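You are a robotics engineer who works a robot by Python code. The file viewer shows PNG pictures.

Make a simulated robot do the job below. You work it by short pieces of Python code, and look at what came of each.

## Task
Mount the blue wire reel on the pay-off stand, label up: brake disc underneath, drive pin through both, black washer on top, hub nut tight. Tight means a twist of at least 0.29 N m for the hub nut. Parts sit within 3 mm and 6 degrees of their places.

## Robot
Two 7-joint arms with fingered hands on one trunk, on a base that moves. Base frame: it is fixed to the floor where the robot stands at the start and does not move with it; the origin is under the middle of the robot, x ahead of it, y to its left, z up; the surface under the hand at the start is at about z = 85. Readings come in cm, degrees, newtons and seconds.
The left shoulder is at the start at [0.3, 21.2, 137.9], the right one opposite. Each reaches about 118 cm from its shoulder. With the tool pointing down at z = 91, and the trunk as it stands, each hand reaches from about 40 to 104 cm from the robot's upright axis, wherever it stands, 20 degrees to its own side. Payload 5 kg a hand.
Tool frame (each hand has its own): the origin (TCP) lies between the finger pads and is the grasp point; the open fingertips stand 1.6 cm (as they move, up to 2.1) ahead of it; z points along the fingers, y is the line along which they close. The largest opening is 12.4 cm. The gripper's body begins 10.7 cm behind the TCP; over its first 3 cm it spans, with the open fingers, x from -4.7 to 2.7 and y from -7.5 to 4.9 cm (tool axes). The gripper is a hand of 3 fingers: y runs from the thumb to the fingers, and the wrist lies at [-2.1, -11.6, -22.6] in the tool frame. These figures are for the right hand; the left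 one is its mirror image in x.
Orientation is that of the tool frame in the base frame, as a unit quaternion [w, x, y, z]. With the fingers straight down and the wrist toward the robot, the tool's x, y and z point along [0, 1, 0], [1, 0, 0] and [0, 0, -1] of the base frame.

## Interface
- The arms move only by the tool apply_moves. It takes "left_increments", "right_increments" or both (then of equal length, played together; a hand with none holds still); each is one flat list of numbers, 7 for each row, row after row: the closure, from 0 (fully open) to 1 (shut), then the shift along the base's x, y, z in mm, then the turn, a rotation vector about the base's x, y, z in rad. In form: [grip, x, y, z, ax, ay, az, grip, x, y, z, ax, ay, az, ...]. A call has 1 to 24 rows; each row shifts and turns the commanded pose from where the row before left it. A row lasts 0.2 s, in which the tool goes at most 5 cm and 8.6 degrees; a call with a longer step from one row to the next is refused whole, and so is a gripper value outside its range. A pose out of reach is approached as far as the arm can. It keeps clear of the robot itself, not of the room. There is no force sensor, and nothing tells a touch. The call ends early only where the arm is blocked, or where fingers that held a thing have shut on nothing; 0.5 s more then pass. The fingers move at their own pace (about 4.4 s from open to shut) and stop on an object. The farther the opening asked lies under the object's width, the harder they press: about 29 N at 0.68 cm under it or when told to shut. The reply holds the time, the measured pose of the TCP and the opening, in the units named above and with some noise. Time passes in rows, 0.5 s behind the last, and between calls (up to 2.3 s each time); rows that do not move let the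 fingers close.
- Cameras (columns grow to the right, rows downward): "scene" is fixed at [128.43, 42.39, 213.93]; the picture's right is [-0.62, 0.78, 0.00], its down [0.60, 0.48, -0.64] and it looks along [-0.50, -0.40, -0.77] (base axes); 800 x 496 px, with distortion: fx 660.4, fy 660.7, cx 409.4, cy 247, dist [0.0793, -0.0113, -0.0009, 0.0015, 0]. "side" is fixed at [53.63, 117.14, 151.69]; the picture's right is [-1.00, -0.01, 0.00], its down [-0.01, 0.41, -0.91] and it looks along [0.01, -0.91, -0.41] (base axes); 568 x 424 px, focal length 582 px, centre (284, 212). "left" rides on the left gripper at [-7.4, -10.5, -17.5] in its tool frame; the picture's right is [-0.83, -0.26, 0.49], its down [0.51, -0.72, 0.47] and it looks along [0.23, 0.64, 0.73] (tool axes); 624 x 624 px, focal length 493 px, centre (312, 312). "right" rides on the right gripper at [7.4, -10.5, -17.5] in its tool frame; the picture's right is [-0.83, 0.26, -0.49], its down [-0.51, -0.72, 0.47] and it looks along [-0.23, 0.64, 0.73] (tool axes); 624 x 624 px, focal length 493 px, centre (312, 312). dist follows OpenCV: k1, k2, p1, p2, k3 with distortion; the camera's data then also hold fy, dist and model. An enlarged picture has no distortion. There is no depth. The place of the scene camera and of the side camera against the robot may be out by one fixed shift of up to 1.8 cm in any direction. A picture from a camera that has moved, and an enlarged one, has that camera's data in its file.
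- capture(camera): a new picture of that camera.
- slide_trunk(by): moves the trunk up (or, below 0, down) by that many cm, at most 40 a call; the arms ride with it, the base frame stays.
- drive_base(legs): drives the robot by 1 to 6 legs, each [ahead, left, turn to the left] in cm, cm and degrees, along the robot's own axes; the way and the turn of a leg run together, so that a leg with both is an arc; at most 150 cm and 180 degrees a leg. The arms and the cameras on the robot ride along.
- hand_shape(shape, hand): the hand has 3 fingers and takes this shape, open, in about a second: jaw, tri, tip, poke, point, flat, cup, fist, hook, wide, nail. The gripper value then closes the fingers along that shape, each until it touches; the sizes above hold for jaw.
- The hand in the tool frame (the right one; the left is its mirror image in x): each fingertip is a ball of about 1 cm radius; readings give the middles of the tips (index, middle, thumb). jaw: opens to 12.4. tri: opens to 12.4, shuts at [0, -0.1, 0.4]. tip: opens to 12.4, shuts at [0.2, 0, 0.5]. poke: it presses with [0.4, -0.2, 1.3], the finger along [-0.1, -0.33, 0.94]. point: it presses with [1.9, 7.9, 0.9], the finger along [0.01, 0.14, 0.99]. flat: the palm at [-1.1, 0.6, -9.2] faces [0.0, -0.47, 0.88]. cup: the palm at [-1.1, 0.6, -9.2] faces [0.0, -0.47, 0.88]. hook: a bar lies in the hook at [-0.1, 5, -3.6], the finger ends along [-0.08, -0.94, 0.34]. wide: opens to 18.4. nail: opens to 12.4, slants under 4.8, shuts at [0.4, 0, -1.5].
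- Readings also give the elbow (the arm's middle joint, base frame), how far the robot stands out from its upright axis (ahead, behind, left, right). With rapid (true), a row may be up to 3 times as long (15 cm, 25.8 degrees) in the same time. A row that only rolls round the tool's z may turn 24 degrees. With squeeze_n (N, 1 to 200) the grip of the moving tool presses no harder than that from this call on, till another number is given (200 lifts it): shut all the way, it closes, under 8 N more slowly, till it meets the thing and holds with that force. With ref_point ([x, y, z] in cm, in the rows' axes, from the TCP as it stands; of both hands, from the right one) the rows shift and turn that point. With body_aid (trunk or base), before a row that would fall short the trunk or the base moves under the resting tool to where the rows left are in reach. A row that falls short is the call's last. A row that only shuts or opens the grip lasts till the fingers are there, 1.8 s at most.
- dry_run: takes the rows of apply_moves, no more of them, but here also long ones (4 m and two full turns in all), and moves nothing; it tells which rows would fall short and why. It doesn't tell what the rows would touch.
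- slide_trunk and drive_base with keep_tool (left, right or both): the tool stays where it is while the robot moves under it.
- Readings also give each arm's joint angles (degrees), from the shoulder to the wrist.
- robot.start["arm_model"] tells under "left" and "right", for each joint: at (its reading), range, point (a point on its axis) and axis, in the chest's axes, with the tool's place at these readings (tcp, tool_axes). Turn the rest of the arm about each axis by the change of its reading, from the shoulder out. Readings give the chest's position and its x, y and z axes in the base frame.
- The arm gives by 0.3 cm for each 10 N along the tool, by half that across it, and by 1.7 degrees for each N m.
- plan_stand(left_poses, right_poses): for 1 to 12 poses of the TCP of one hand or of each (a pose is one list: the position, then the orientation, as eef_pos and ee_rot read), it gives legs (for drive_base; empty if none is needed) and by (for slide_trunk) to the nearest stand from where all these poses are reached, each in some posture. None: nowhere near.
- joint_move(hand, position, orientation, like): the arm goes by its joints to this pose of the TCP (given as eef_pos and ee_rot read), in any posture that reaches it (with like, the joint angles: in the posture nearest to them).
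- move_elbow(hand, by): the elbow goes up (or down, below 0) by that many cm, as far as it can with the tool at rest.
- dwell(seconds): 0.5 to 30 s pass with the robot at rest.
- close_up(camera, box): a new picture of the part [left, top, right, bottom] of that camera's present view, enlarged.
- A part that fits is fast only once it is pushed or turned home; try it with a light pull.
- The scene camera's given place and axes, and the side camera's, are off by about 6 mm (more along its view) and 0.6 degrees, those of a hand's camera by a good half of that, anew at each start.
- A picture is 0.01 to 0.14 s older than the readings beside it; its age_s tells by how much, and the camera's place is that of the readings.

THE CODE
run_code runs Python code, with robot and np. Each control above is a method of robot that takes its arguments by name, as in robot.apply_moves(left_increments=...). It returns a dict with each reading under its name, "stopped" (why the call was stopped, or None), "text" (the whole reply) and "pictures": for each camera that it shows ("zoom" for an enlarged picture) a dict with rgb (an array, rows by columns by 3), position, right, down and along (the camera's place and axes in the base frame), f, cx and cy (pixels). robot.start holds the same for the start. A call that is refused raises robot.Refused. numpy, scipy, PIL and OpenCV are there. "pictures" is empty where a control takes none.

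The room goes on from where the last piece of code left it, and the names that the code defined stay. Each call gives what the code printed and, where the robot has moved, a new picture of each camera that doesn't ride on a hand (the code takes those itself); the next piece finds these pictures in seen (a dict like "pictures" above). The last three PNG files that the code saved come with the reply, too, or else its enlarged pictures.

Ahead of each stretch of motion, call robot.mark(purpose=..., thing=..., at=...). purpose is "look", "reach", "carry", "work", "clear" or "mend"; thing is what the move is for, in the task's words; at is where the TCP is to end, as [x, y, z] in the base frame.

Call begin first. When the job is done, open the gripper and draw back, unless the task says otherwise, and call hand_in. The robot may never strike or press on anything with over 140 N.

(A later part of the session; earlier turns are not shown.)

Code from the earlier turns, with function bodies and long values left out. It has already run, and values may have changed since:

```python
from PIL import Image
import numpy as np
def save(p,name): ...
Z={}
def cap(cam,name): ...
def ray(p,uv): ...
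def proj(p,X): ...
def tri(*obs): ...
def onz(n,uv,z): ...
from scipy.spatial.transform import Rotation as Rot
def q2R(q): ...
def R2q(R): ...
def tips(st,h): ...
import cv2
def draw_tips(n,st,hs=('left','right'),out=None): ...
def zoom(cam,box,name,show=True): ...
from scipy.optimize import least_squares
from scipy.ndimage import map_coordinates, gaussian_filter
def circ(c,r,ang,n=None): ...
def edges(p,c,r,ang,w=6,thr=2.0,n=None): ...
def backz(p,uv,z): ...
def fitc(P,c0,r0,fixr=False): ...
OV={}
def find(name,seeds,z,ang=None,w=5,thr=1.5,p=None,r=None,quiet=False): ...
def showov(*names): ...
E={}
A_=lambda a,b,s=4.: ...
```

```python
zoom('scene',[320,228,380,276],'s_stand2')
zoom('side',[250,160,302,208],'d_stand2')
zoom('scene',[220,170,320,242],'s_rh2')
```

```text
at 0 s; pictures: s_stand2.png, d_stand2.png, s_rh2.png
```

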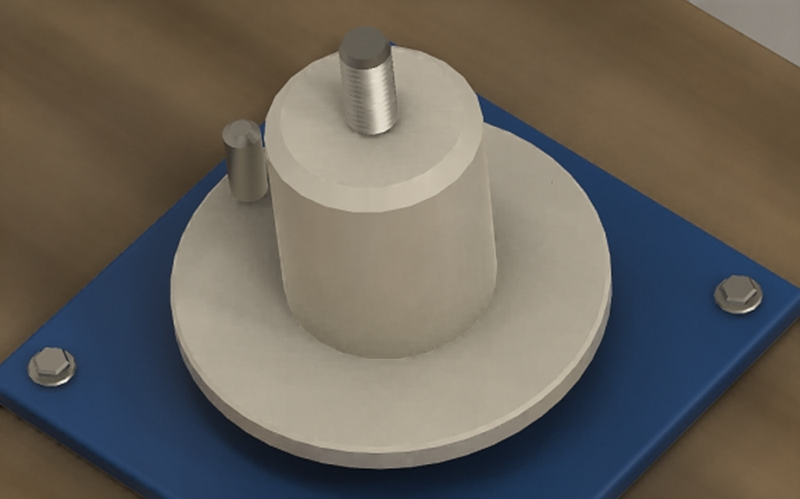

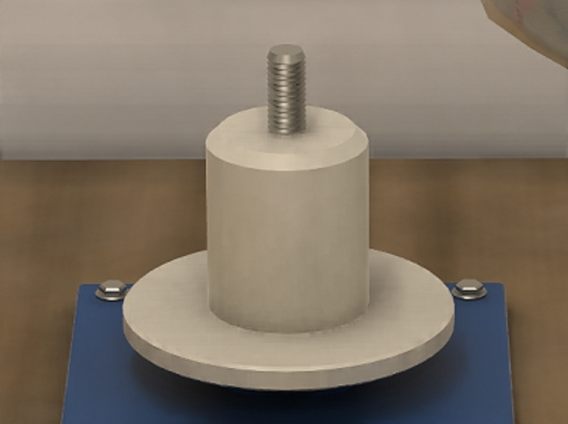

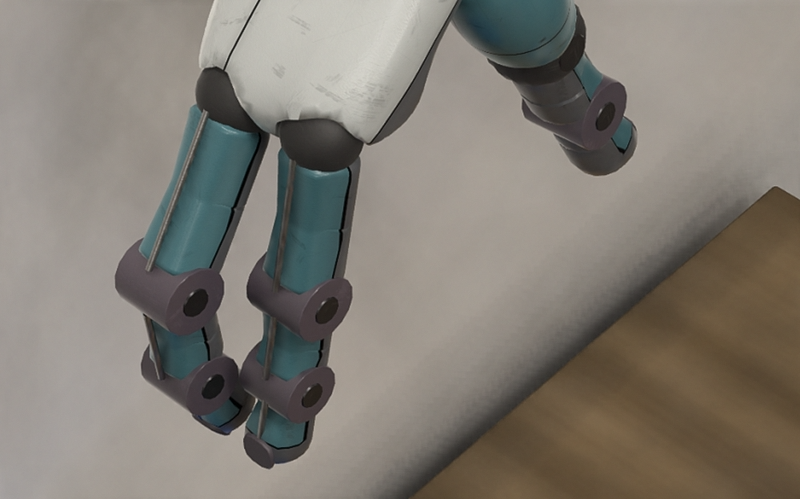

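```python
CAMS=['scene','side','right','left']
CAL={c:np.zeros(6) for c in CAMS}
def corr(p,cal=None):
    cal=cal or CAL
    v=cal[p['cam']]
    B=np.stack([p['right'],p['down'],p['along']],1)
    U,_,Vt=np.linalg.svd(B);B=U@Vt
    B2=B@Rot.from_rotvec(np.radians(v[3:])).as_matrix()
    q=dict(p);q['position']=np.array(p['position'])+B@v[:3];q['right'],q['down'],q['along']=B2.T
    return q
def C(n):
    p=Z[n]
    if 'sm' not in p: p['sm']=gaussian_filter(p['rgb'].astype(float),(1,1,0))
    return corr(p)
E['sp_sh']=[find('s_stand2',[(265,135),(370,212),(483,125),(440,60),(310,67)],94.5,w=3),find('d_stand2',[(206,146),(240,165),(287,171),(335,164),(368,144)],94.5,A_(10,170),w=3)]
E['flange']=[find('s_stand2',[(171,285),(380,452),(611,265),(550,160),(205,188)],89,A_(-50,190),w=3),find('d_stand2',[(123,308),(170,266),(290,372),(454,308),(400,260)],89,A_(-50,230),w=3),find('r_stand2',[(2,532),(90,563),(168,621)],88.5,A_(0,360,2.),w=4)]
PTS={'tipA':[('l_tips',(330,460.5)),('s_tips',(207,215.5)),('d_tips',(184.5,139))],
 'tipB':[('l_tips',(90,565)),('s_tips',(389.5,340.5)),('d_tips',(154.5,242))],
 'boltc':[('s_stand2',(51,362)),('d_stand2',(111.5,284))],
 'boltb':[('s_stand2',(739,289)),('d_stand',(418,350))],
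 'bolta':[('s_stand',(412,392.5)),('d_stand',(135.5,351))],
 'boltT':[('s_tips',(546,106)),('d_tips',(486,305))],
 'ring':[('s_tips',(546,315)),('d_tips',(290,364))],
 'torch':[('s_small',(437.5,71)),('d_small',(277.5,34.5))],
 'stud':[('s_stand2',(365,45)),('d_stand2',(286,50))],
 'lab1':[('s_reel2',(281.5,147)),('d_reel2',(283,83)),('r_reel2',(493,331))],
 'lab2':[('s_reel2',(260,283)),('d_reel2',(158,117.5)),('r_reel2',(433,170.5))],
 'lab3':[('s_reel2',(199,149.5)),('d_reel2',(245,66.5)),('r_reel2',(566.5,319))],
}
tr=tips(robot.start,'right');tl=tips(robot.start,'left')
KN=[('s_rh2',(600,143),tr[2],.15),('s_rh2',(278,432),tr[0],.15),('d_lh2',(489,375),tl[2],.15),('d_lh2',(117,391),tl[1],.15),('d_lh2',(553,199),tr[0],.15)]
def bundle(verbose=True):
    cn=[k for k in E if k!='stud'];pn=list(PTS)
    x0=np.r_[np.concatenate([CAL[c] for c in CAMS]),np.zeros(3)]
    for k in cn: x0=np.r_[x0,G.get(k,np.r_[E[k][0]['c'],E[k][0]['r']])]
    for k in pn: x0=np.r_[x0,tri(*PTS[k])[0]]
    Bs={c:np.stack([Z[n]['right'],Z[n]['down'],Z[n]['along']],1) for c,n in(('scene','s_reel'),('side','d_reel'))}
    def f(x,det=False):
        cal={c:x[6*i:6*i+6] for i,c in enumerate(CAMS)};sh=x[24:27];R=[];D={};cache={}
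        def cc(n):
            if n not in cache: cache[n]=corr(Z[n],cal)
            return cache[n]
        for c in('scene','side'): R+=[(cal[c][:3]-Bs[c].T@sh)/np.array([.35,.35,.6]),cal[c][3:]/.4]
        for c in('right','left'): R+=[cal[c][:3]/np.array([.2,.2,.3]),cal[c][3:]/.22]
        R.append(sh/1.0);i=27
        for k in cn:
            v=x[i:i+4];i+=4
            for e in E[k]:
                p=cc(e['name']);P=backz(p,e['uv'],v[2]);r=np.linalg.norm(P[:,:2]-v[:2],axis=1)-v[3]
                D[k,e['name']]=np.sqrt((r**2).mean())
                R.append(r/({'scene':.02,'side':.05}.get(p['cam'],.04))/np.sqrt(len(r)/4))
        for k in pn:
            v=x[i:i+3];i+=3
            for n,uv in PTS[k]:
                p=cc(n);r=(proj(p,v)-uv)*((v-p['position'])@p['along'])/p['f'];D[k,n]=np.linalg.norm(r);R.append(r/.04)
        for n,uv,X,s in KN:
            p=cc(n);r=(proj(p,X)-uv)*((X-p['position'])@p['along'])/p['f'];D[str(uv),n]=r;R.append(r/s)
        return D if det else np.concatenate(R)
    s=least_squares(f,x0,loss='soft_l1',f_scale=2.)
    x=s.x;cov=np.linalg.inv(s.jac.T@s.jac);sd=np.sqrt(np.diag(cov))
    for i,c in enumerate(CAMS): CAL[c]=x[6*i:6*i+6];print(c,CAL[c])
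    print('shift',x[24:27],'cost',s.cost);i=27
    for k in cn: G[k]=x[i:i+4];print(k,G[k],sd[i:i+4]);i+=4
    for k in pn: G[k]=x[i:i+3];print(k,G[k]);i+=3
    if verbose: print({k:np.round(v,2).tolist() for k,v in f(x,True).items() if np.linalg.norm(v)>0.035})
G={}
bundle()
```

```text
s_stand2 c [ 58.22 -31.92] z 94.5 r 2.487 n 84 rms 0.008
d_stand2 c [ 57.64 -33.15] z 94.5 r 2.521 n 40 rms 0.010
s_stand2 c [ 58.17 -31.96] z 89 r 5.151 n 59 rms 0.007
d_stand2 c [ 57.61 -33.07] z 89 r 5.254 n 58 rms 0.017
r_stand2 c [ 58.06 -31.85] z 88.5 r 5.105 n 14 rms 0.004
scene [ 0.015  0.586 -0.351 -0.023  0.045  0.199]
side [-0.062  0.703  1.181 -0.232 -0.175  0.092]
right [ 0.061  0.009  0.358 -0.199 -0.008  0.117]
left [-0.118 -0.001 -0.003 -0.005 -0.106  0.054]
shift [ 0.147  0.024 -0.646] cost 20.68243868405041
reel_top [ 88.123 -37.48   93.356   9.976] [0.092 0.142 0.132 0.035]
reel_bore [ 88.122 -37.482  93.359   2.596] [0.091 0.14  0.132 0.012]
reel_hole [ 91.48  -34.576  93.357   0.534] [0.092 0.139 0.131 0.009]
disc_top [ 84.803 -15.594  88.466   6.576] [0.078 0.127 0.137 0.024]
disc_bore [ 84.802 -15.591  88.467   2.6  ] [0.077 0.128 0.137 0.012]
disc_hole [ 80.614 -14.14   88.469   0.543] [0.076 0.126 0.138 0.009]
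w_hole [61.803  0.116 86.448  0.647] [0.106 0.134 0.15  0.01 ]
w_boss [61.802  0.116 86.444  1.792] [0.106 0.134 0.151 0.011]
w_top [61.797  0.114 85.447  3.583] [0.107 0.134 0.153 0.015]
flange [ 58.109 -31.975  87.967   5.19 ] [0.112 0.135 0.157 0.021]
sp_sh [ 58.11  -31.972  93.449   2.507] [0.11  0.131 0.142 0.013]
tipA [75.348 16.678 89.659]
tipB [75.24  23.62  89.609]
boltc [ 64.027 -37.607  86.298]
boltb [ 52.219 -26.254  86.259]
bolta [ 63.827 -26.071  86.269]
boltT [63.591 22.755 86.431]
ring [70.111 26.736 86.66 ]
torch [57.367 17.914 99.521]
stud [ 58.129 -31.915  96.443]
lab1 [ 88.637 -43.345  93.478]
lab2 [ 93.857 -38.785  93.408]
lab3 [ 90.973 -46.091  93.403]
{('boltb', 's_stand2'): 0.04, ('boltb', 'd_stand'): 0.04, ('lab1', 'd_reel2'): 0.06, ('lab1', 'r_reel2'): 0.05, ('lab2', 's_reel2'): 0.04, ('lab2', 'd_reel2'): 0.08, ('lab2', 'r_reel2'): 0.07, ('lab3', 's_reel2'): 0.05, ('lab3', 'd_reel2'): 0.12, ('(600, 143)', 's_rh2'): [-0.03, -0.1], ('(489, 375)', 'd_lh2'): [-0.06, -0.05], ('(117, 391)', 'd_lh2'): [0.0, 0.13], ('(553, 199)', 'd_lh2'): [-0.08, 0.04]}
at 0 s; pictures: none, as the robot has not moved
```

```python
def ctri(*obs): return tri(*[(C(n),uv) for n,uv in obs])
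def conz(n,uv,z): return backz(C(n),np.array(uv,float),z).squeeze()
def oncyl(n,uv,c,r,far=False):
    o,d=ray(C(n),uv);oo=o[:2]-np.array(c[:2]);a=d[:2]@d[:2];b=2*oo@d[:2];cc=oo@oo-r*r
    t=(-b+(1 if far else -1)*np.sqrt(max(b*b-4*a*cc,0)))/(2*a);return o+t*d
S=G['flange'][:2].copy()
print('spindle base',oncyl('s_stand2',(390,358),S,2.5),oncyl('d_stand2',(289,332),S,2.5))
print('spindle top edge',oncyl('s_stand2',(372,186),S,2.1),oncyl('d_stand2',(287,151),S,2.1))
print('stud base',oncyl('s_stand2',(373,136),S,.58),oncyl('d_stand2',(287,135),S,.58))
print('flange bottom',oncyl('s_stand2',(385,468),S,5.2),oncyl('d_stand2',(290,390),S,5.2))
pb=conz('s_stand2',(249,202),88.05);print('pin base front',pb, 'l,r',conz('s_stand2',(231,187),88.05),conz('s_stand2',(267,185),88.05))
pc=conz('s_stand2',(249,186),88.05);print('pin c',pc,np.linalg.norm(pc[:2]-S),np.degrees(np.arctan2(*(pc[:2]-S)[::-1])))
print('pin top',oncyl('s_stand2',(241.5,128),pc,0),'shoulder',oncyl('s_stand2',(243,148),pc,.42))
RC=G['reel_top'][:2].copy();DC=G['disc_top'][:2].copy()
print('reel flange',[oncyl('d_reel2',uv,RC,9.98)[2].round(2) for uv in[(240,206),(240,215),(250,310),(250,319)]])
print('reel flange r',[oncyl('r_reel2',uv,RC,9.98)[2].round(2) for uv in[(310,577)]], [oncyl('s_reel2',uv,RC,9.98)[2].round(2) for uv in[(350,411),(350,416),(400,477)]])
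for n,uv in [('r_reel2',(320,564)),('s_reel2',(400,465)),('r_reel2',(48,310))]:
    print('wire r',np.linalg.norm(conz(n,uv,88.25)[:2]-RC))
print('reel pedestal',conz('d_disc2',(99,82),85.05),conz('d_disc2',(505,81),85.05))
print('disc ped',conz('d_disc2',(300,346),85.05),conz('d_disc2',(177,304),85.05),conz('d_disc2',(435,280),85.05))
print('disc th',oncyl('d_disc2',(260,288),DC,6.58),oncyl('d_disc2',(260,305),DC,6.58))
print('table corners',conz('s_rh2',(777,186),85.05),conz('d_stand',(556,149),85.05),conz('r0',(0,53),85.05),conz('r0',(325,255),85.05),conz('r0',(350,370),85.05))
print('board corner',ctri(('s_disc2',(220,478)),('d_lh',(76,374))))
# nut outline
p=C('s_nut')
N=conz('s_nut',[(350,121),(522,305),(232,305)],87.3);print(N)
for a,b in [((375,270),(277,190))]: print(ctri(('s_nut',a),('d_nut',b)))
print('nut base',conz('d_nut',(275,352),85.05),conz('d_nut',(202,311),85.05),conz('d_nut',(349,311),85.05),conz('s_nut',(357,397),85.05))
print('nut knob lower edge front', [conz('d_nut',(287,322),z) for z in(86.3,86.5,86.7)],[conz('d_nut',(287,281),z) for z in(87.4,87.6,87.8)])
zoom('scene',[0,0,800,496],'s_all');zoom('side',[0,0,568,424],'d_all')
```

```text
spindle base [ 59.985 -30.322  88.096] [ 58.03  -29.476  88.117]
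spindle top edge [ 59.68  -30.582  93.89 ] [ 58.054 -29.876  93.935]
stud base [ 58.531 -31.577  93.852] [ 58.095 -31.395  93.873]
flange bottom [ 62.113 -28.658  87.408] [ 57.935 -26.778  87.354]
pin base front [ 58.484 -36.128  88.05 ] l,r [ 58.405 -36.778  88.05 ] [ 57.829 -36.145  88.05 ]
pin c [ 58.117 -36.462  88.05 ] 4.487091452419519 -89.89299648775534
pin top [ 58.109 -36.455  90.187] shoulder [ 58.41  -36.161  89.951]
reel flange [np.float64(93.37), np.float64(92.94), np.float64(88.32), np.float64(87.88)]
reel flange r [np.float64(88.2)] [np.float64(93.42), np.float64(93.03), np.float64(87.9)]
wire r 9.53180144324519
wire r 9.607631641313533
wire r 9.556314896052141
reel pedestal [ 95.069 -31.807  85.05 ] [ 81.103 -32.009  85.05 ]
disc ped [ 84.264 -11.924  85.05 ] [ 88.652 -14.758  85.05 ] [ 80.905 -16.517  85.05 ]
disc th [84.598 -9.017 88.46 ] [84.647 -9.016 87.897]
table corners [ 45.463 -52.221  85.05 ] [ 45.439 -52.281  85.05 ] [109.349   0.025  85.05 ] [110.409 -44.073  85.05 ] [ 95.764 -52.047  85.05 ]
board corner (array([ 99.49,  -3.76, 111.45]), [0.0, 0.0])
[[52.48  27.459 87.3  ]
 [53.762 31.445 87.3  ]
 [56.775 27.61  87.3  ]]
(array([54.72, 29.16, 87.49]), [0.1, 0.1])
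nut base [54.663 30.428 85.05 ] [55.967 29.274 85.05 ] [53.365 29.246 85.05 ] [55.696 29.871 85.05 ]
nut knob lower edge front [array([54.445, 31.229, 86.3  ]), array([54.443, 31.494, 86.5  ]), array([54.441, 31.759, 86.7  ])] [array([54.442, 31.544, 87.4  ]), array([54.44 , 31.813, 87.6  ]), array([54.438, 32.081, 87.8  ])]
at 0 s; pictures: s_all.png, d_all.png
```

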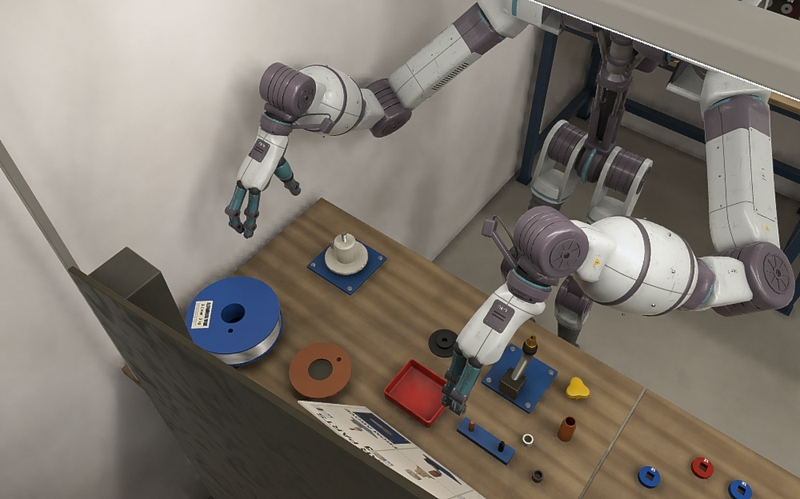

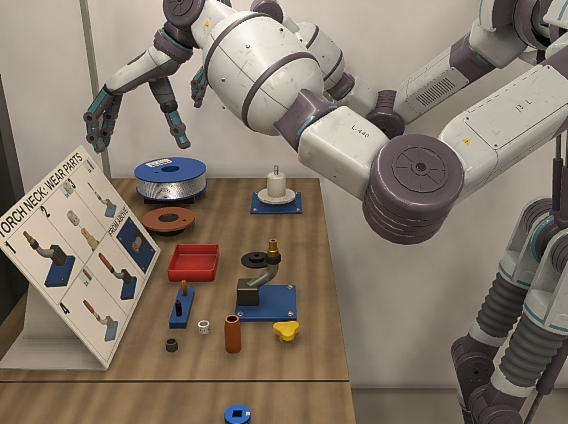

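```python
print('wall floor line',conz('d_all',[(360,388),(440,388)],0),conz('s_all',[(437,257),(515,175)],0),conz('r0',[(288,228),(388,0)],0))
print('board lower',conz('d_all',[(160,251),(107,369)],85.3),conz('l0',[(380,524),(624,412)],85.3))
print('board top',ctri(('l0',(560,68)),('d_all',(81,145)),('s_all',(299,401))))
for z in(120,140,150,160,170): print(z,conz('s_all',[(68,268),(128,248),(161,273),(88,274),(430,499)],z).round(0).tolist())
print('post',conz('r0',[(65,92),(75,0)],85))
for x in (110,112): 
    for uv in [(380,0),(437,135),(457,0),(495,100)]:
        o,d=ray(C('l0'),uv);print(x,uv,(o+d*(x-o[0])/d[0]).round(0))
zoom('scene',[0,130,330,420],'s_back');zoom('side',[0,0,230,230],'d_back');zoom('scene',[430,0,800,260],'s_body')
```

```text
wall floor line [[ 28.194 -54.695   0.   ]
 [ -1.685 -55.038   0.   ]] [[-14.    -54.79    0.   ]
 [-74.326 -55.471   0.   ]] [[204.791 -51.34    0.   ]
 [468.465 -45.885   0.   ]]
board lower [[84.8   -3.933 85.3  ]
 [85.057 38.033 85.3  ]] [[84.763 28.72  85.3  ]
 [84.497  2.868 85.3  ]]
board top (array([ 99.42,  -3.59, 111.32]), [0.16, 0.12, 0.07])
120 [[109.0, -50.0, 120.0], [99.0, -45.0, 120.0], [99.0, -36.0, 120.0], [107.0, -46.0, 120.0], [101.0, 25.0, 120.0]]
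140 [[113.0, -30.0, 140.0], [106.0, -27.0, 140.0], [105.0, -19.0, 140.0], [112.0, -27.0, 140.0], [107.0, 29.0, 140.0]]
150 [[115.0, -20.0, 150.0], [109.0, -17.0, 150.0], [109.0, -11.0, 150.0], [114.0, -18.0, 150.0], [110.0, 31.0, 150.0]]
160 [[117.0, -10.0, 160.0], [112.0, -8.0, 160.0], [112.0, -2.0, 160.0], [116.0, -8.0, 160.0], [113.0, 33.0, 160.0]]
170 [[119.0, -1.0, 170.0], [115.0, 2.0, 170.0], [115.0, 6.0, 170.0], [119.0, 1.0, 170.0], [116.0, 34.0, 170.0]]
post [[109.786  -7.445  85.   ]
 [125.98    1.068  85.   ]]
110 (380, 0) [110.   4. 118.]
110 (437, 135) [110.   4. 104.]
110 (457, 0) [110.  -2. 114.]
110 (495, 100) [110.  -2. 103.]
112 (380, 0) [112.   3. 117.]
112 (437, 135) [112.   3. 102.]
112 (457, 0) [112.  -2. 113.]
112 (495, 100) [112.  -3. 101.]
at 0 s; pictures: s_back.png, d_back.png, s_body.png
```

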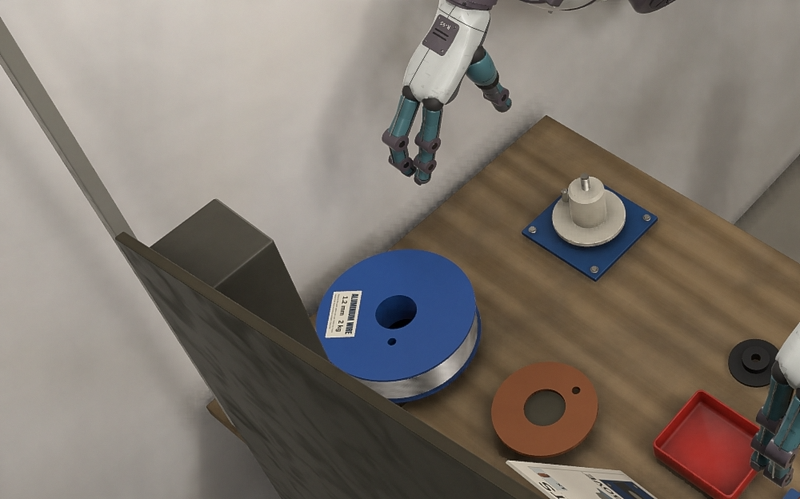

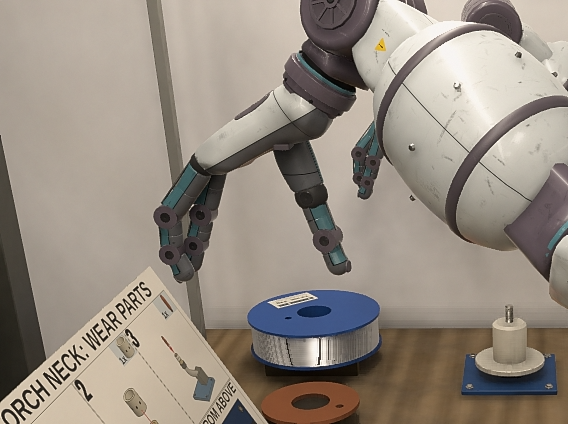

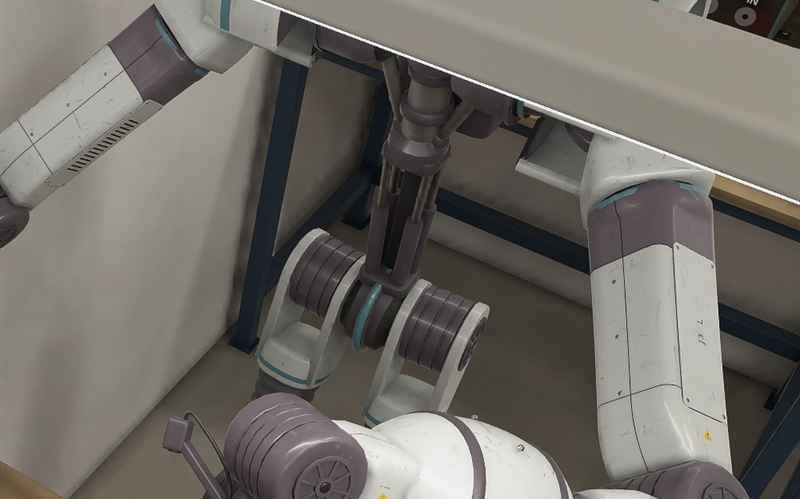

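```python
AM=robot.start['arm_model']
def rotm(a,t):
    K=np.array([[0,-a[2],a[1]],[a[2],0,-a[0]],[-a[1],a[0],0]]);return np.eye(3)+np.sin(t)*K+(1-np.cos(t))*K@K
MM={}
for h in('left','right'):
    m=AM[h];ax=np.array(m['axis']);ax/=np.linalg.norm(ax,axis=1)[:,None]
    U,_,Vt=np.linalg.svd(np.array(m['tool_axes']).T)
    MM[h]=dict(at=np.array(m['at']),rg=np.array(m['range']),pt=np.array(m['point']),ax=ax,tcp=np.array(m['tcp']),R=U@Vt)
def chest(st): return np.array(st['chest position']),np.array(st['chest axes']).T
def Rz(d): return rotm([0,0,1],np.radians(d))
def chest_at(x,y,hd,st=None):
    c,R=chest(robot.start);return Rz(hd)@np.array([c[0],0,c[2]])+[x,y,0],Rz(hd)@R
def fk(h,q,ch):
    m=MM[h];R=ch[1].copy();t=ch[0].copy();P=[];A=[];d=np.radians(np.asarray(q)-m['at'])
    for i in range(7):
        P.append(R@m['pt'][i]+t);A.append(R@m['ax'][i])
        Ri=rotm(m['ax'][i],d[i]);t=t+R@(m['pt'][i]-Ri@m['pt'][i]);R=R@Ri
    return R@m['tcp']+t,R@m['R'],np.array(P),np.array(A)
def spheres(h,q,ch,F=None,op=12.4):
    p,R,P,A=F or fk(h,q,ch);sh,el,wr=P[1],P[3],P[5];s=1 if h=='right' else -1
    L=[(sh,8)]
    for t in(.3,.5,.7,.85): L.append((sh+(el-sh)*t,6.5))
    L+=[(el+A[3]*2.5,7),(el-A[3]*2.5,7)]
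    u=A[4]*np.sign(A[4]@(el-wr))
    for d,r in((9,6.5),(13,8.5),(17,9.2),(21,8.7),(26,7)): L.append((wr+u*d,r))
    L.append(((wr+u*28+el)/2,5.5))
    L+=[(wr+A[5]*2.2,5),(wr-A[5]*2.2,5),(P[6],4.3)]
    for v,r in(([-1,-6.5,-16],3.5),([-1,-2,-13],3),([-.5,2.5,-10],3),([7.6,-11.3,-18.5],2.3),([0,-4,-9],2),([0,op/2+2,-4],2),([0,-op/2-.5,-2],1.3)):
        L.append((p+R@(np.array(v)*[s,1,1]),r))
    return np.array([np.r_[a,b] for a,b in L])
def overlay(p,st,out):
    im=p['rgb'].copy()
    for h in('left','right'):
        for sp in spheres(h,st[h+'_joint angles'],chest(st),op=st[h+'_width']):
            uv=proj(p,sp[:3]);r=sp[3]*p['f']/((sp[:3]-p['position'])@p['along'])
            if r>0: cv2.circle(im,(int(uv[0]),int(uv[1])),int(r),(255,255,0),1,cv2.LINE_AA)
    Image.fromarray(im).save(out)
overlay(C('s_all'),robot.start,'o1.png');overlay(C('d_all'),robot.start,'o2.png')
for h in('left','right'):
    p,R,P,A=fk(h,robot.start[h+'_joint angles'],chest(robot.start));print(p,P,(P[5]-p)@R,A[6]@R)
    sp=spheres(h,robot.start[h+'_joint angles'],chest(robot.start));print((sp[:,1]-sp[:,3]).min(),(sp[:,1]+sp[:,3]).max())
r=robot.dry_run(right_increments=[0,100,200,-150,0,0,-1.0]);print(r)
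```

```text
[ 80.055  18.667 119.202] [[  0.286  12.75  137.846]
 [  0.286  21.13  137.846]
 [ 10.892  29.096 132.364]
 [ 38.058  45.622 121.263]
 [ 49.7    38.947 126.956]
 [ 68.495  20.806 141.753]
 [ 71.8    20.806 137.363]] [  2.14  -11.575 -22.543] [-0.    -0.602 -0.799]
8.765678930349189 54.133085967446895
[ 72.079 -38.042 112.047] [[  0.286 -12.84  137.846]
 [  0.286 -21.21  137.846]
 [  7.382 -28.581 127.775]
 [ 26.92  -45.599 106.262]
 [ 39.295 -45.059 113.954]
 [ 60.529 -40.182 134.621]
 [ 63.832 -40.179 130.22 ]] [ -2.126 -11.586 -22.557] [0.    0.602 0.799]
-54.740245725482254 -13.21
{'stopped': None, 'text': 'every row is in reach\nright fingertips at the last pose, as now bent (base frame): [[86.7, -23.6, 96.8], [84.6, -25.0, 96.7], [78.2, -12.0, 97.0]]', 'every row is in reach': '', 'right fingertips at the last pose, as now bent (base frame)': [[86.7, -23.6, 96.8], [84.6, -25.0, 96.7], [78.2, -12.0, 97.0]], 'pictures': {}}
at 0 s; pictures: scene, side, o1.png, o2.png
```

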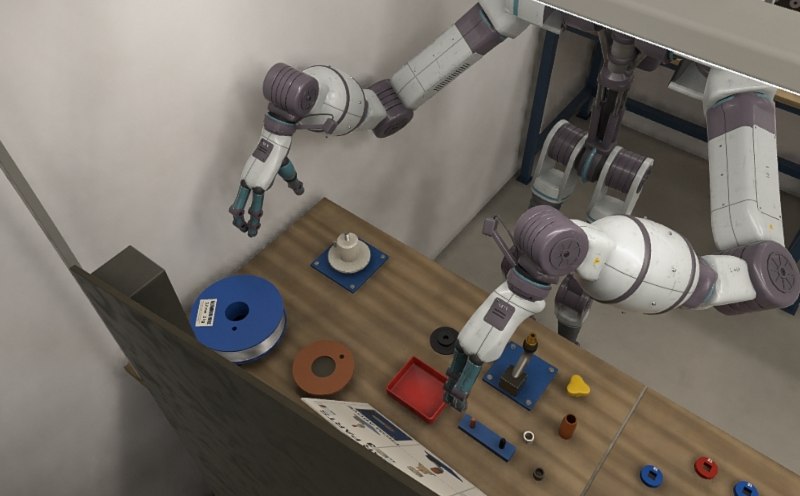

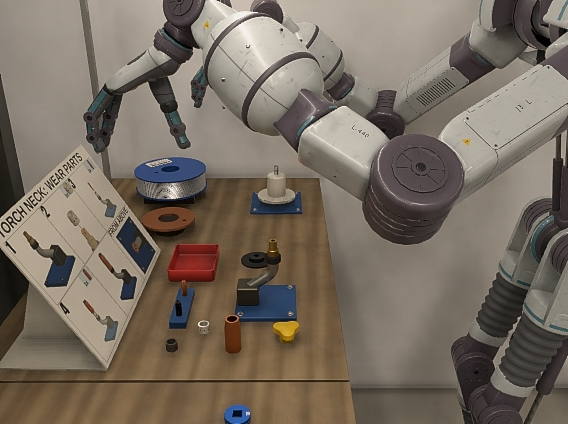

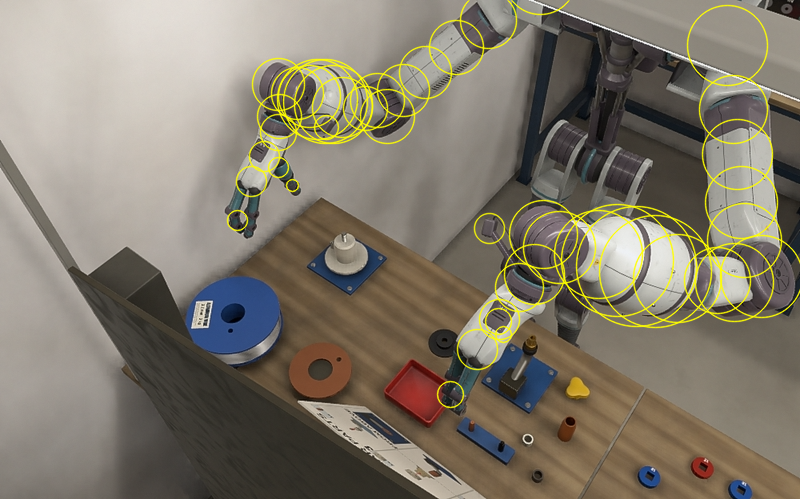

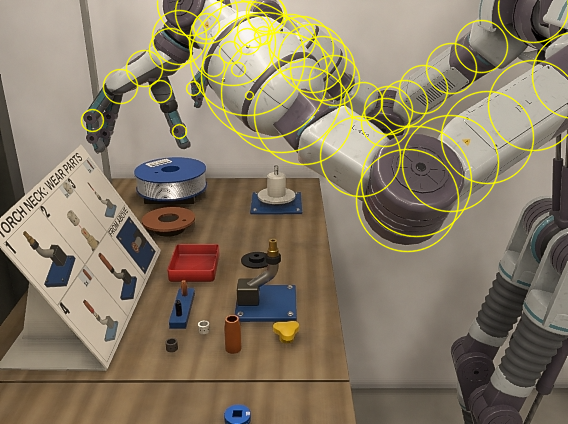

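```python
def spheres(h,q,ch,F=None,op=8):
    p,R,P,A=F or fk(h,q,ch);sh,el,wr=P[1],P[3],P[5];s=1 if h=='right' else -1
    L=[(sh,8)]
    for t in(.3,.5,.7,.85): L.append((sh+(el-sh)*t,6.2))
    L+=[(el+A[3]*2.5,6.5),(el-A[3]*2.5,6.5)]
    u=A[4]*np.sign(A[4]@(el-wr))
    for d,r in((9,5.5),(13,7.6),(17,8.3),(21,7.8),(26,6)): L.append((wr+u*d,r))
    L.append(((wr+u*28+el)/2,5.2))
    L+=[(wr+A[5]*2.2,5),(wr-A[5]*2.2,5),(P[6],4.3)]
    for v,r in(([-1,-6.5,-16],3.3),([-1,-2,-13],3),([-.5,2.5,-10],3),([7.6,-11.3,-18.5],2.0),([0,-4,-9],2),([0,op/2+2,-4],2),([0,-op/2-.5,-2],1.3)):
        L.append((p+R@(np.array(v)*[s,1,1]),r))
    return np.array([np.r_[a,b] for a,b in L])
def ori(psi,tau=0,beta=0):
    a,t=np.radians([psi,tau])
    y=np.array([np.cos(a)*np.cos(t),np.sin(a)*np.cos(t),-np.sin(t)]);z=np.array([-np.cos(a)*np.sin(t),-np.sin(a)*np.sin(t),-np.cos(t)])
    return rotm([np.cos(a),np.sin(a),0],np.radians(beta))@np.stack([np.cross(y,z),y,z],1)
QREST=np.array([45,30,-15,95,30,-80,10.])
def ik(h,q,ch,p,R,it=12,pull=0.0):
    q=np.array(q,float);rg=MM[h]['rg']
    for k in range(it):
        pp,RR,P,A=fk(h,q,ch)
        e=np.r_[(p-pp)/30,Rot.from_matrix(R@RR.T).as_rotvec()]
        if k>0 and np.linalg.norm(e)<1e-3: break
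        J=np.r_[np.cross(A,pp-P).T/30,A.T]
        Jp=J.T@np.linalg.inv(J@J.T+1e-3*np.eye(6));dq=Jp@e
        sat=((q>=rg[:,1]-1e-6)&(dq>0))|((q<=rg[:,0]+1e-6)&(dq<0))
        if sat.any():
            J[:,sat]=0;Jp=J.T@np.linalg.inv(J@J.T+1e-3*np.eye(6));dq=Jp@e
        if pull and k==0: dq+=(np.eye(7)-Jp@J)@(np.radians(QREST-q)*pull*np.array([1,1,1,1,.3,.3,.1]))
        dq*=min(1,0.4/np.abs(dq).max()) if np.abs(dq).max()>0 else 1
        q=np.clip(q+np.degrees(dq),rg[:,0],rg[:,1])
    return q,np.linalg.norm(e)
def margin(h,q): rg=MM[h]['rg'];return np.minimum(q-rg[:,0],rg[:,1]-q).min()
def boxd(P,lo,hi): return np.linalg.norm(np.maximum(0,np.maximum(np.array(lo)-P,P-np.array(hi))),axis=1)
def env(sp):
    P,r=sp[:,:3],sp[:,3];d={}
    d['wall']=(P[:,1]-r+55).min()
    d['table']=(boxd(P[:-2],[45.4,-52,70],[110,150,85])-r[:-2]).min()
    d['torch']=(boxd(P,[55,16,85],[65,20,99.6])-r).min()
    u=np.array([14.7,0,26]);Lb=np.linalg.norm(u);u/=Lb;Q=P-[84.7,0,85.3]
    d['board']=(boxd(np.c_[Q@u,P[:,1],Q@np.array([u[2],0,-u[0]])],[0,-3.9,0],[Lb,38.1,5])-r).min()
    d['back']=(boxd(P,[109,-9,0],[120,150,152])-r).min()
    return d
def mutual(a,b): return (np.linalg.norm(a[:,None,:3]-b[None,:,:3],axis=2)-a[:,None,3]-b[None,:,3]).min()
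def slerp(R0,R1,t): return Rot.from_rotvec(Rot.from_matrix(R1@R0.T).as_rotvec()*t).as_matrix()@R0
def reelpose(h,c,ztop,al,tau,op=6,rb=10.42,dz=-1.3):
    R=ori(al,tau);s=1 if h=='right' else -1
    m=np.array([c[0]+rb*np.cos(np.radians(al)),c[1]+rb*np.sin(np.radians(al)),ztop+dz])
    return m-R@np.array([-.37*s,op/2+1,.5]),R
def goik(h,ch,hd,p,psi,tau,q0=None):
    q=np.array(robot.start[h+'_joint angles']);p0=fk(h,q,ch)[0]
    for t in np.linspace(0,1,9)[1:]:
        q,e=ik(h,q,ch,p0+(p-p0)*t,ori(hd+(psi-hd)*t,tau*t),pull=.1)
    return q,e
import time;t0=time.time()
print('tray',conz('s_small',[(103,131),(29,217),(153,303)],87.8))
print('knee',conz('d_all',[(452,365)],45), 'reach limit', np.linalg.norm(MM['left']['pt'][3]-MM['left']['pt'][1]),np.linalg.norm(MM['left']['pt'][5]-MM['left']['pt'][3]))
for base in [(15,5,-25),(15,10,-35),(18,10,-25),(12,5,-40),(18,15,-40)]:
    ch=chest_at(*base);print('base',base)
    for nm,c,zt,als in(('pick',RC,93.4,(-90,-110,-130)),('place',S,94.2,(-120,-140,-160)),('over',S,104,(-140,))):
        for al in als:
            o={}
            for h,a in(('right',al),('left',al+180)):
                p,R=reelpose(h,c,zt,a,35);q,e=goik(h,ch,base[2],p,a,35);o[h]=(q,e,spheres(h,q,ch))
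            print(' ',nm,al,*[f"{h[0]} e{o[h][1]:.2f} {o[h][0].round().astype(int)} {min(env(o[h][2]).items(),key=lambda k:k[1])[0]} {min(env(o[h][2]).values()):.1f}" for h in o],'mut %.1f'%mutual(o['left'][2],o['right'][2]))
print(time.time()-t0)
```

```text
tray [[70.778 -2.244 87.8  ]
 [80.047 -2.072 87.8  ]
 [79.812  9.439 87.8  ]]
knee [  9.453 -13.074  45.   ] reach limit 47.97523736262281 44.2955009002043
base (15, 5, -25)
  pick -90 r e0.00 [ 66   2 -11  40   8 -98  70] wall -0.7 l e0.00 [  57    0  -29   63   21 -110  141] torch 7.0 mut 6.7
  pick -110 r e0.00 [  59    1   -6   55    3 -106   89] wall 0.3 l e0.00 [  60   -2  -24   54   17 -106  116] torch 10.1 mut 7.2
  pick -130 r e0.00 [  53   -9   10   65  -16 -111   99] wall 2.9 l e0.00 [ 67  -3 -28  41  21 -98  95] table 13.6 mut 7.2
  place -120 r e0.00 [  32   41  -28  116   50 -114  136] wall -2.7 l e0.00 [  51   17  -56  105   48 -114  150] torch -2.0 mut 7.2
  place -140 r e0.00 [  32   45  -32  122   54 -113  162] wall -4.2 l e0.00 [  51   14  -52   99   43 -115  124] torch -2.4 mut 7.2
  place -160 r e0.12 [  20   37  -21  126   45 -115  172] wall 2.0 l e0.00 [  50    8  -47   92   37 -115   98] torch -1.3 mut 8.1
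  over -140 r e0.00 [  47   52  -40  125   69 -113  171] wall -9.1 l e0.00 [  64   18  -59  102   60 -115  134] torch 6.3 mut 7.2
base (15, 10, -35)
  pick -90 r e0.08 [ 74  -6 -15  25   9 -91  67] wall 0.5 l e0.00 [  56    6  -25   64   22 -110  145] torch 5.9 mut 6.3
  pick -110 r e0.00 [ 71  -6 -10  30   4 -94  85] wall 0.3 l e0.00 [  59    4  -20   56   17 -106  119] torch 8.7 mut 7.2
  pick -130 r e0.00 [  62   -7   -6   48   -1 -103  104] wall 2.9 l e0.00 [ 66   4 -24  43  21 -99  98] board 12.7 mut 7.2
  place -120 r e0.00 [  40   33  -33  107   46 -115  125] wall 4.7 l e0.00 [  50   21  -52  104   48 -114  154] torch -1.8 mut 7.2
  place -140 r e0.00 [  39   36  -36  112   50 -114  151] wall 3.9 l e0.00 [  50   18  -47   98   43 -115  128] torch -2.2 mut 7.2
  place -160 r e0.04 [  36   36  -35  117   50 -115  172] wall 5.2 l e0.00 [  50   12  -43   92   37 -115  101] torch -1.6 mut 7.4
  over -140 r e0.00 [  54   43  -45  116   66 -114  161] wall -2.0 l e0.00 [  63   22  -55  102   60 -115  138] torch 6.5 mut 7.2
base (18, 10, -25)
  pick -90 r e0.00 [  65    6  -10   43    9 -100   67] wall -0.7 l e0.00 [  58   -4  -30   60   20 -109  144] torch 6.8 mut 6.0
  pick -110 r e0.00 [  58    5   -4   56    4 -107   85] wall 0.3 l e0.00 [  61   -6  -25   52   15 -105  119] torch 9.8 mut 7.2
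  pick -130 r e0.00 [  53    8  -10   67   12 -112  111] wall 2.9 l e0.00 [ 69  -7 -29  37  20 -97  98] board 13.2 mut 7.2
  place -120 r e0.00 [  27   43  -20  116   50 -114  129] wall 2.1 l e0.00 [  52   12  -59  101   47 -114  153] torch -1.8 mut 7.2
  place -140 r e0.00 [  25   47  -22  121   53 -113  155] wall 1.1 l e0.00 [  52    8  -54   95   42 -114  127] torch -2.0 mut 7.2
  place -160 r e0.06 [  19   42  -17  126   49 -115  172] wall 4.4 l e0.00 [  51    3  -49   89   35 -115  100] torch -1.3 mut 7.7
  over -140 r e0.00 [  41   57  -33  125   70 -112  165] wall -4.9 l e0.00 [  65   12  -61   99   59 -115  137] torch 6.5 mut 7.2
base (12, 5, -40)
  pick -90 r e0.15 [ 73 -14 -18  25   8 -91  70] wall 1.2 l e0.00 [  53   17  -23   71   28 -111  146] torch 5.2 mut 6.2
  pick -110 r e0.04 [ 84 -16 -11   3   5 -80  88] wall 0.6 l e0.00 [  55   13  -16   63   19 -109  118] torch 7.8 mut 7.2
  pick -130 r e0.00 [ 66 -15  -9  37  -2 -98 107] wall 3.0 l e0.00 [  61   14  -21   53   23 -103   97] torch 12.0 mut 7.2
  place -120 r e0.00 [  46   25  -42  104   45 -115  129] wall 2.0 l e0.00 [  45   31  -45  110   51 -114  153] torch -1.6 mut 7.2
  place -140 r e0.00 [  45   28  -46  110   49 -115  155] wall 1.1 l e0.00 [  45   28  -41  105   46 -114  127] torch -2.3 mut 7.2
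  place -160 r e0.08 [  40   27  -43  114   46 -115  172] wall 3.4 l e0.00 [  46   23  -38   98   41 -115  101] torch -1.8 mut 7.5
  over -140 r e0.00 [  60   33  -53  113   65 -115  164] wall -4.6 l e0.00 [  59   34  -50  108   62 -115  137] torch 6.3 mut 7.2
base (18, 15, -40)
  pick -90 r e0.12 [ 74  -7 -17  25  10 -90  63] wall 1.4 l e0.00 [  56    7  -25   65   24 -110  150] torch 4.7 mut 5.7
  pick -110 r e0.00 [ 79  -8 -11  12   6 -85  81] wall 0.3 l e0.00 [  58    4  -19   58   16 -108  123] torch 7.1 mut 7.2
  pick -130 r e0.00 [  65   -8   -7   42    0 -100  100] wall 3.0 l e0.00 [  64    5  -23   46   21 -101  102] board 11.3 mut 7.2
  place -120 r e0.00 [  41   31  -32  103   44 -115  116] wall 6.9 l e0.00 [  51   20  -52  103   48 -114  159] torch -1.6 mut 7.2
  place -140 r e0.00 [  40   35  -34  109   48 -115  142] wall 8.4 l e0.00 [  50   17  -48   97   43 -114  132] torch -2.0 mut 7.2
  place -160 r e0.00 [  40   37  -38  114   52 -114  168] wall 9.5 l e0.00 [  50   12  -42   90   37 -115  106] torch -1.8 mut 7.2
  over -140 r e0.00 [  54   42  -44  112   64 -115  152] wall 4.1 l e0.00 [  63   22  -55  100   60 -115  142] torch 7.4 mut 7.2
0.5643079280853271
at 0 s; pictures: none, as the robot has not moved
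```

```python
def reelpose(h,c,ztop,al,tau,be=0,op=5,rb=10.45,dz=-1.3):
    s=1 if h=='right' else -1;R=ori(al,tau,be*s)
    m=np.array([c[0]+rb*np.cos(np.radians(al)),c[1]+rb*np.sin(np.radians(al)),ztop+dz-1.25*abs(np.sin(np.radians(be)))])
    return m-R@np.array([-.37*s,op/2+1,.5]),R
p,R=reelpose('right',RC,93.4,-90,35,20);print('wrist',p+R@[-2.1,-11.6,-22.6])
def goik(h,ch,hd,p,psi,tau,be=0,pull=.1):
    q=np.array(robot.start[h+'_joint angles']);p0=fk(h,q,ch)[0]
    for t in np.linspace(0,1,7)[1:]:
        q,e=ik(h,q,ch,p0+(p-p0)*t,ori(hd+(psi-hd)*t,tau*t,be*t),pull=pull)
    return q,e
def swivel(P):
    sh,el,wr=P[1],P[3],P[5];u=(wr-sh)/np.linalg.norm(wr-sh);d=np.array([0,0,-1.]);d-=u*(d@u);d/=np.linalg.norm(d)
    return np.degrees(np.arctan2((el-sh)@np.cross(u,d),(el-sh)@d))
def manifold(h,q,ch):
    p,R,_,_=fk(h,q,ch);out=[q]
    for sg in(1,-1):
        qq=q.copy();last=None
        for k in range(14):
            pp,RR,P,A=fk(h,qq,ch);J=np.r_[np.cross(A,pp-P).T/30,A.T];n=np.linalg.svd(J)[2][-1]
            n=n*sg*np.sign(n[2]) if last is None else n*np.sign(n@last)
            last=n;q2=qq+n*12
            if margin(h,q2)<0: break
            qq,e=ik(h,q2,ch,p,R)
            if e>.005: break
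            out.append(qq)
    return out
def rng(h,q,ch):
    s=-1 if h=='right' else 1;ok=[];al=[]
    for qq in manifold(h,q,ch):
        F=fk(h,qq,ch);sw=s*swivel(F[2]);al.append(sw)
        if min(env(spheres(h,qq,ch,F)).values())>2: ok.append(sw)
    return f"sw {s*swivel(fk(h,q,ch)[2]):.0f} lim[{min(al):.0f},{max(al):.0f}] ok"+(f"[{min(ok):.0f},{max(ok):.0f}]" if ok else '[]')
for h in('left','right'): print(h,swivel(fk(h,robot.start[h+'_joint angles'],chest(robot.start))[2]))
for be in(20,):
  for base in [(8,5,-25),(8,12,-30),(10,15,-35),(12,20,-40),(5,5,-35)]:
    ch=chest_at(*base);print('base',base,be)
    for nm,c,zt,als in(('pick',RC,93.4,(-105,-125)),('place',S,94.2,(-125,-150,-170)),('over',S,103,(-140,))):
        for al in als:
            o={}
            for h,a,s in(('right',al,1),('left',al+180,-1)):
                p,R=reelpose(h,c,zt,a,35,be);q,e=goik(h,ch,base[2],p,a,35,be*s);o[h]=(q,e,spheres(h,q,ch))
            print(' ',nm,al,*[f"{h[0]} e{o[h][1]:.2f} {o[h][0].round().astype(int)} {rng(h,o[h][0],ch)}" for h in o],'mut %.1f'%mutual(o['left'][2],o['right'][2]))
```

```text
wrist [ 77.063 -48.811 117.001]
left 52.82498201706141
right -27.06253868340954
base (8, 5, -25) 20
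  pick -105 r e0.00 [ 55   0  -5  58   4 -86  85] sw 4 lim[-47,118] ok[] l e0.00 [ 54   2 -27  64   9 -91 123] sw 22 lim[-20,136] ok[-20,136] mut 8.1
  pick -125 r e0.00 [ 49  -4  -4  67  -7 -91 105] sw 0 lim[-33,112] ok[-33,58] l e0.00 [ 59   4 -28  55  19 -83 101] sw 24 lim[-36,139] ok[-36,139] mut 8.1
  place -125 r e0.00 [  18   14   -9  121    8 -111  113] sw 17 lim[-21,92] ok[-21,39] l e0.00 [  32    9  -35  109   12 -107  119] sw 23 lim[-16,102] ok[-16,102] mut 8.1
  place -150 r e0.00 [  29   34  -36  124   23 -115  168] sw 44 lim[44,44] ok[44,44] l e0.00 [  38   11  -34  101   25 -100   95] sw 27 lim[-21,131] ok[-21,131] mut 8.1
  place -170 r e0.17 [  18   21  -27  124    3 -115  172] sw 27 lim[27,27] ok[27,27] l e0.00 [ 43  11 -35  92  34 -96  76] sw 29 lim[-19,136] ok[-19,136] mut 8.9
  over -140 r e0.00 [  41   42  -39  127   38 -115  166] sw 53 lim[53,60] ok[] l e0.00 [  41    9  -32  109   23 -112  106] sw 25 lim[18,126] ok[18,126] mut 8.1
base (8, 12, -30) 20
  pick -105 r e0.00 [ 63  -1  -6  41   6 -78  80] sw 5 lim[-113,122] ok[] l e0.00 [ 58   1 -27  57   8 -88 126] sw 22 lim[-29,137] ok[-29,137] mut 8.1
  pick -125 r e0.00 [ 56  -4  -5  55  -4 -85 101] sw 1 lim[-41,117] ok[-41,117] l e0.00 [ 62   3 -27  47  17 -80 103] sw 24 lim[-45,140] ok[-45,140] mut 8.1
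  place -125 r e0.00 [  23    2    1  113   -2 -109   93] sw 2 lim[-29,93] ok[-29,54] l e0.00 [  35    7  -35  104   10 -107  122] sw 22 lim[-17,95] ok[-17,95] mut 8.1
  place -150 r e0.00 [  25   22  -22  118   11 -115  145] sw 28 lim[28,56] ok[28,56] l e0.00 [ 40   9 -34  96  23 -98  98] sw 26 lim[-14,133] ok[-14,133] mut 8.1
  place -170 r e0.10 [  27   26  -31  118   13 -115  172] sw 35 lim[35,35] ok[35,35] l e0.00 [ 46   9 -34  86  32 -94  78] sw 28 lim[-21,136] ok[-21,136] mut 8.5
  over -140 r e0.00 [  38   35  -30  120   32 -115  149] sw 44 lim[44,75] ok[44,51] l e0.00 [  43    7  -32  103   21 -111  109] sw 24 lim[-13,127] ok[-13,127] mut 8.1
base (10, 15, -35) 20
  pick -105 r e0.00 [ 67  -3  -8  34   8 -74  77] sw 5 lim[-113,124] ok[] l e0.00 [ 56   4 -25  60   7 -91 129] sw 22 lim[-29,135] ok[-29,135] mut 8.1
  pick -125 r e0.00 [ 58  -6  -7  51  -3 -83  99] sw 2 lim[-41,120] ok[-41,120] l e0.00 [ 60   6 -26  52  16 -82 107] sw 24 lim[-44,139] ok[-44,139] mut 8.1
  place -125 r e0.00 [  24    2    0  110    0 -108   90] sw 2 lim[-29,95] ok[-29,68] l e0.00 [  34    7  -33  104    9 -108  125] sw 22 lim[-17,87] ok[-17,87] mut 8.1
  place -150 r e0.00 [  25   17  -19  115    7 -114  136] sw 23 lim[-22,64] ok[-22,64] l e0.00 [ 39  10 -32  97  21 -99 101] sw 26 lim[-22,131] ok[-22,131] mut 8.1
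  place -170 r e0.00 [  19  -23    3  116  -41 -107  115] sw -25 lim[-25,-17] ok[-25,-17] l e0.00 [ 45  10 -33  88  31 -94  81] sw 28 lim[-20,135] ok[-20,135] mut 8.1
  over -140 r e0.00 [  37   30  -27  118   29 -115  141] sw 40 lim[40,88] ok[40,60] l e0.00 [  43    8  -31  104   19 -112  112] sw 24 lim[-13,126] ok[-13,126] mut 8.1
base (12, 20, -40) 20
  pick -105 r e0.02 [ 77  -6  -8  13  10 -64  72] sw 6 lim[-113,126] ok[] l e0.00 [ 56   4 -24  59   6 -91 132] sw 22 lim[-37,135] ok[-37,135] mut 7.9
  pick -125 r e0.00 [ 63  -7  -8  42  -1 -78  96] sw 3 lim[-41,122] ok[-41,122] l e0.00 [ 60   7 -25  52  15 -83 110] sw 24 lim[-44,138] ok[-44,138] mut 8.1
  place -125 r e0.00 [  28    3   -1  105    2 -106   87] sw 3 lim[-28,98] ok[-28,98] l e0.00 [  35    6  -33  102    7 -108  129] sw 21 lim[-18,80] ok[-18,80] mut 8.1
  place -150 r e0.00 [  25    9  -13  111    1 -111  122] sw 14 lim[-24,76] ok[-24,76] l e0.00 [ 40  10 -32  95  20 -99 105] sw 25 lim[-15,131] ok[-15,131] mut 8.1
  place -170 r e0.00 [  37   28  -39  112   22 -115  171] sw 42 lim[42,42] ok[42,42] l e0.00 [ 45  10 -32  87  29 -94  85] sw 28 lim[-21,135] ok[-21,135] mut 8.1
  over -140 r e0.00 [  37   24  -21  113   23 -115  128] sw 31 lim[31,104] ok[31,104] l e0.00 [  43    8  -30  102   17 -112  115] sw 24 lim[-13,125] ok[-13,125] mut 8.1
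base (5, 5, -35) 20
  pick -105 r e0.00 [ 67 -10 -10  33   4 -73  85] sw 4 lim[-39,125] ok[] l e0.00 [ 52  12 -22  67  11 -92 123] sw 24 lim[-43,132] ok[-43,132] mut 8.1
  pick -125 r e0.00 [ 58 -12 -10  49  -7 -83 106] sw 1 lim[-25,121] ok[-25,121] l e0.00 [ 56  14 -22  58  20 -84 101] sw 26 lim[-58,136] ok[-58,136] mut 8.1
  place -125 r e0.00 [  24    1  -14  111   -1 -109  103] sw 6 lim[-18,101] ok[-18,43] l e0.00 [  30   17  -26  111   15 -107  121] sw 26 lim[-20,99] ok[-20,99] mut 8.1
  place -150 r e0.00 [  34   21  -40  115   16 -115  158] sw 35 lim[35,49] ok[35,42] l e0.00 [ 35  19 -26 103  28 -99  97] sw 30 lim[-25,125] ok[-25,125] mut 8.1
  place -170 r e0.14 [  29   15  -39  114    6 -115  172] sw 28 lim[28,28] ok[28,28] l e0.00 [ 41  20 -28  94  37 -95  77] sw 32 lim[-23,131] ok[-23,131] mut 8.4
  over -140 r e0.00 [  48   29  -46  118   34 -115  159] sw 48 lim[48,61] ok[] l e0.00 [  39   18  -24  111   26 -112  108] sw 27 lim[20,119] ok[20,119] mut 8.1
at 0 s; pictures: none, as the robot has not moved
```

```python
ST=dict(robot.start);LOG=[]
def upd(r,pr=True,hs=('right','left')):
    global ST
    ST={**ST,**{k:v for k,v in r.items() if k!='pictures'}};LOG.append(dict(ST))
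    if r.get('stopped'): print('STOPPED:',r['stopped'])
    if pr: status(hs)
    return r
def pose(h): return np.array(ST[h+'_eef_pos'],float),q2R(ST[h+'_ee_rot'])
def angles(R):
    s=least_squares(lambda a:(ori(*a)-R).ravel(),[np.degrees(np.arctan2(R[1,1],R[0,1])),0,0]);return s.x
def status(hs=('right','left')):
    print('t',ST['time'],'base',ST['robot x, y, heading'],'out',ST['stands out'],'chest',ST['chest position'])
    for h in hs:
        p,R=pose(h);q=np.array(ST[h+'_joint angles']);F=fk(h,q,chest(ST));e=env(spheres(h,q,chest(ST),F,ST[h+'_width']))
        print(h,p,angles(R).round(2),'w',ST[h+'_width'],'tips',ST[h+'_fingertips'],'q',q,'elb',ST[h+'_elbow'],'sw %.0f'%swivel(F[2]),{k:round(float(v),1) for k,v in e.items() if v<12})
robot.mark(purpose='reach',thing='brake disc',at=[84.8,-15.6,88.5])
r=upd(robot.drive_base(legs=[[7,10,0]]));print(r['text'])
r=upd(robot.hand_shape(shape='wide',hand='right'),hs=('right',))
```

```text
t 1.7 base [7.21, 9.78, 0.2] out [89.5, 26.0, 55.1, 54.1] chest [5.02, 9.48, 138.08]
right [ 78.91 -28.37 112.23] [ 0.   -0.16  0.  ] w 12.38 tips [[0.88, 7.21, 0.45], [-1.59, 7.19, 0.53], [0.02, -7.14, 0.23]] q [ 41.9  31.   -3.5 102.5  31.  -97.2   9.4] elb [33.71, -35.79, 106.31] sw -27 {'wall': 10.3}
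left [ 86.91  28.33 119.45] [ 0.16 -0.08  0.08] w 12.36 tips [[-0.87, 7.08, 0.45], [1.59, 7.09, 0.52], [0.05, -7.11, 0.16]] q [ 69.4  33.7 -43.4  93.5  41.4 -91.   37.2] elb [45.01, 55.51, 121.32] sw 53 {'board': 10.9}
time: 1.7
left_eef_pos: [86.91, 28.33, 119.45]
left_ee_rot: [0.0, 0.706, 0.708, 0.001]
left_width: 12.36
left_shape: jaw
left_fingertips: [[-0.87, 7.08, 0.45], [1.59, 7.09, 0.52], [0.05, -7.11, 0.16]]
left_joint angles: [69.4, 33.7, -43.4, 93.5, 41.4, -91.0, 37.2]
left_elbow: [45.01, 55.51, 121.32]
right_eef_pos: [78.91, -28.37, 112.23]
right_ee_rot: [0.001, 0.707, 0.707, 0.001]
right_width: 12.38
right_shape: jaw
right_fingertips: [[0.88, 7.21, 0.45], [-1.59, 7.19, 0.53], [0.02, -7.14, 0.23]]
right_joint angles: [41.9, 31.0, -3.5, 102.5, 31.0, -97.2, 9.4]
right_elbow: [33.71, -35.79, 106.31]
trunk travel left (down, up): [-56.4, 0.0]
robot x, y, heading: [7.21, 9.78, 0.2]
stands out: [89.5, 26.0, 55.1, 54.1]
chest position: [5.02, 9.48, 138.08]
chest axes: [[0.9933, 0.0011, -0.1155], [-0.0009, 1.0, 0.0017], [0.1155, -0.0016, 0.9933]]
t 2.6 base [6.49, 9.72, 0.1] out [89.7, 26.0, 55.4, 53.9] chest [5.28, 9.95, 138.11]
right [ 79.21 -28.08 112.08] [-0.   -0.08 -0.08] w 17.61 tips [[0.9, 10.07, -1.86], [-1.64, 10.06, -1.65], [0.0, -10.19, -1.77]] q [ 41.9  31.   -3.4 102.5  31.  -97.2   9.4] elb [33.86, -35.77, 105.98] sw -27 {'wall': 10.7}
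at 3 s; pictures: scene, side
```

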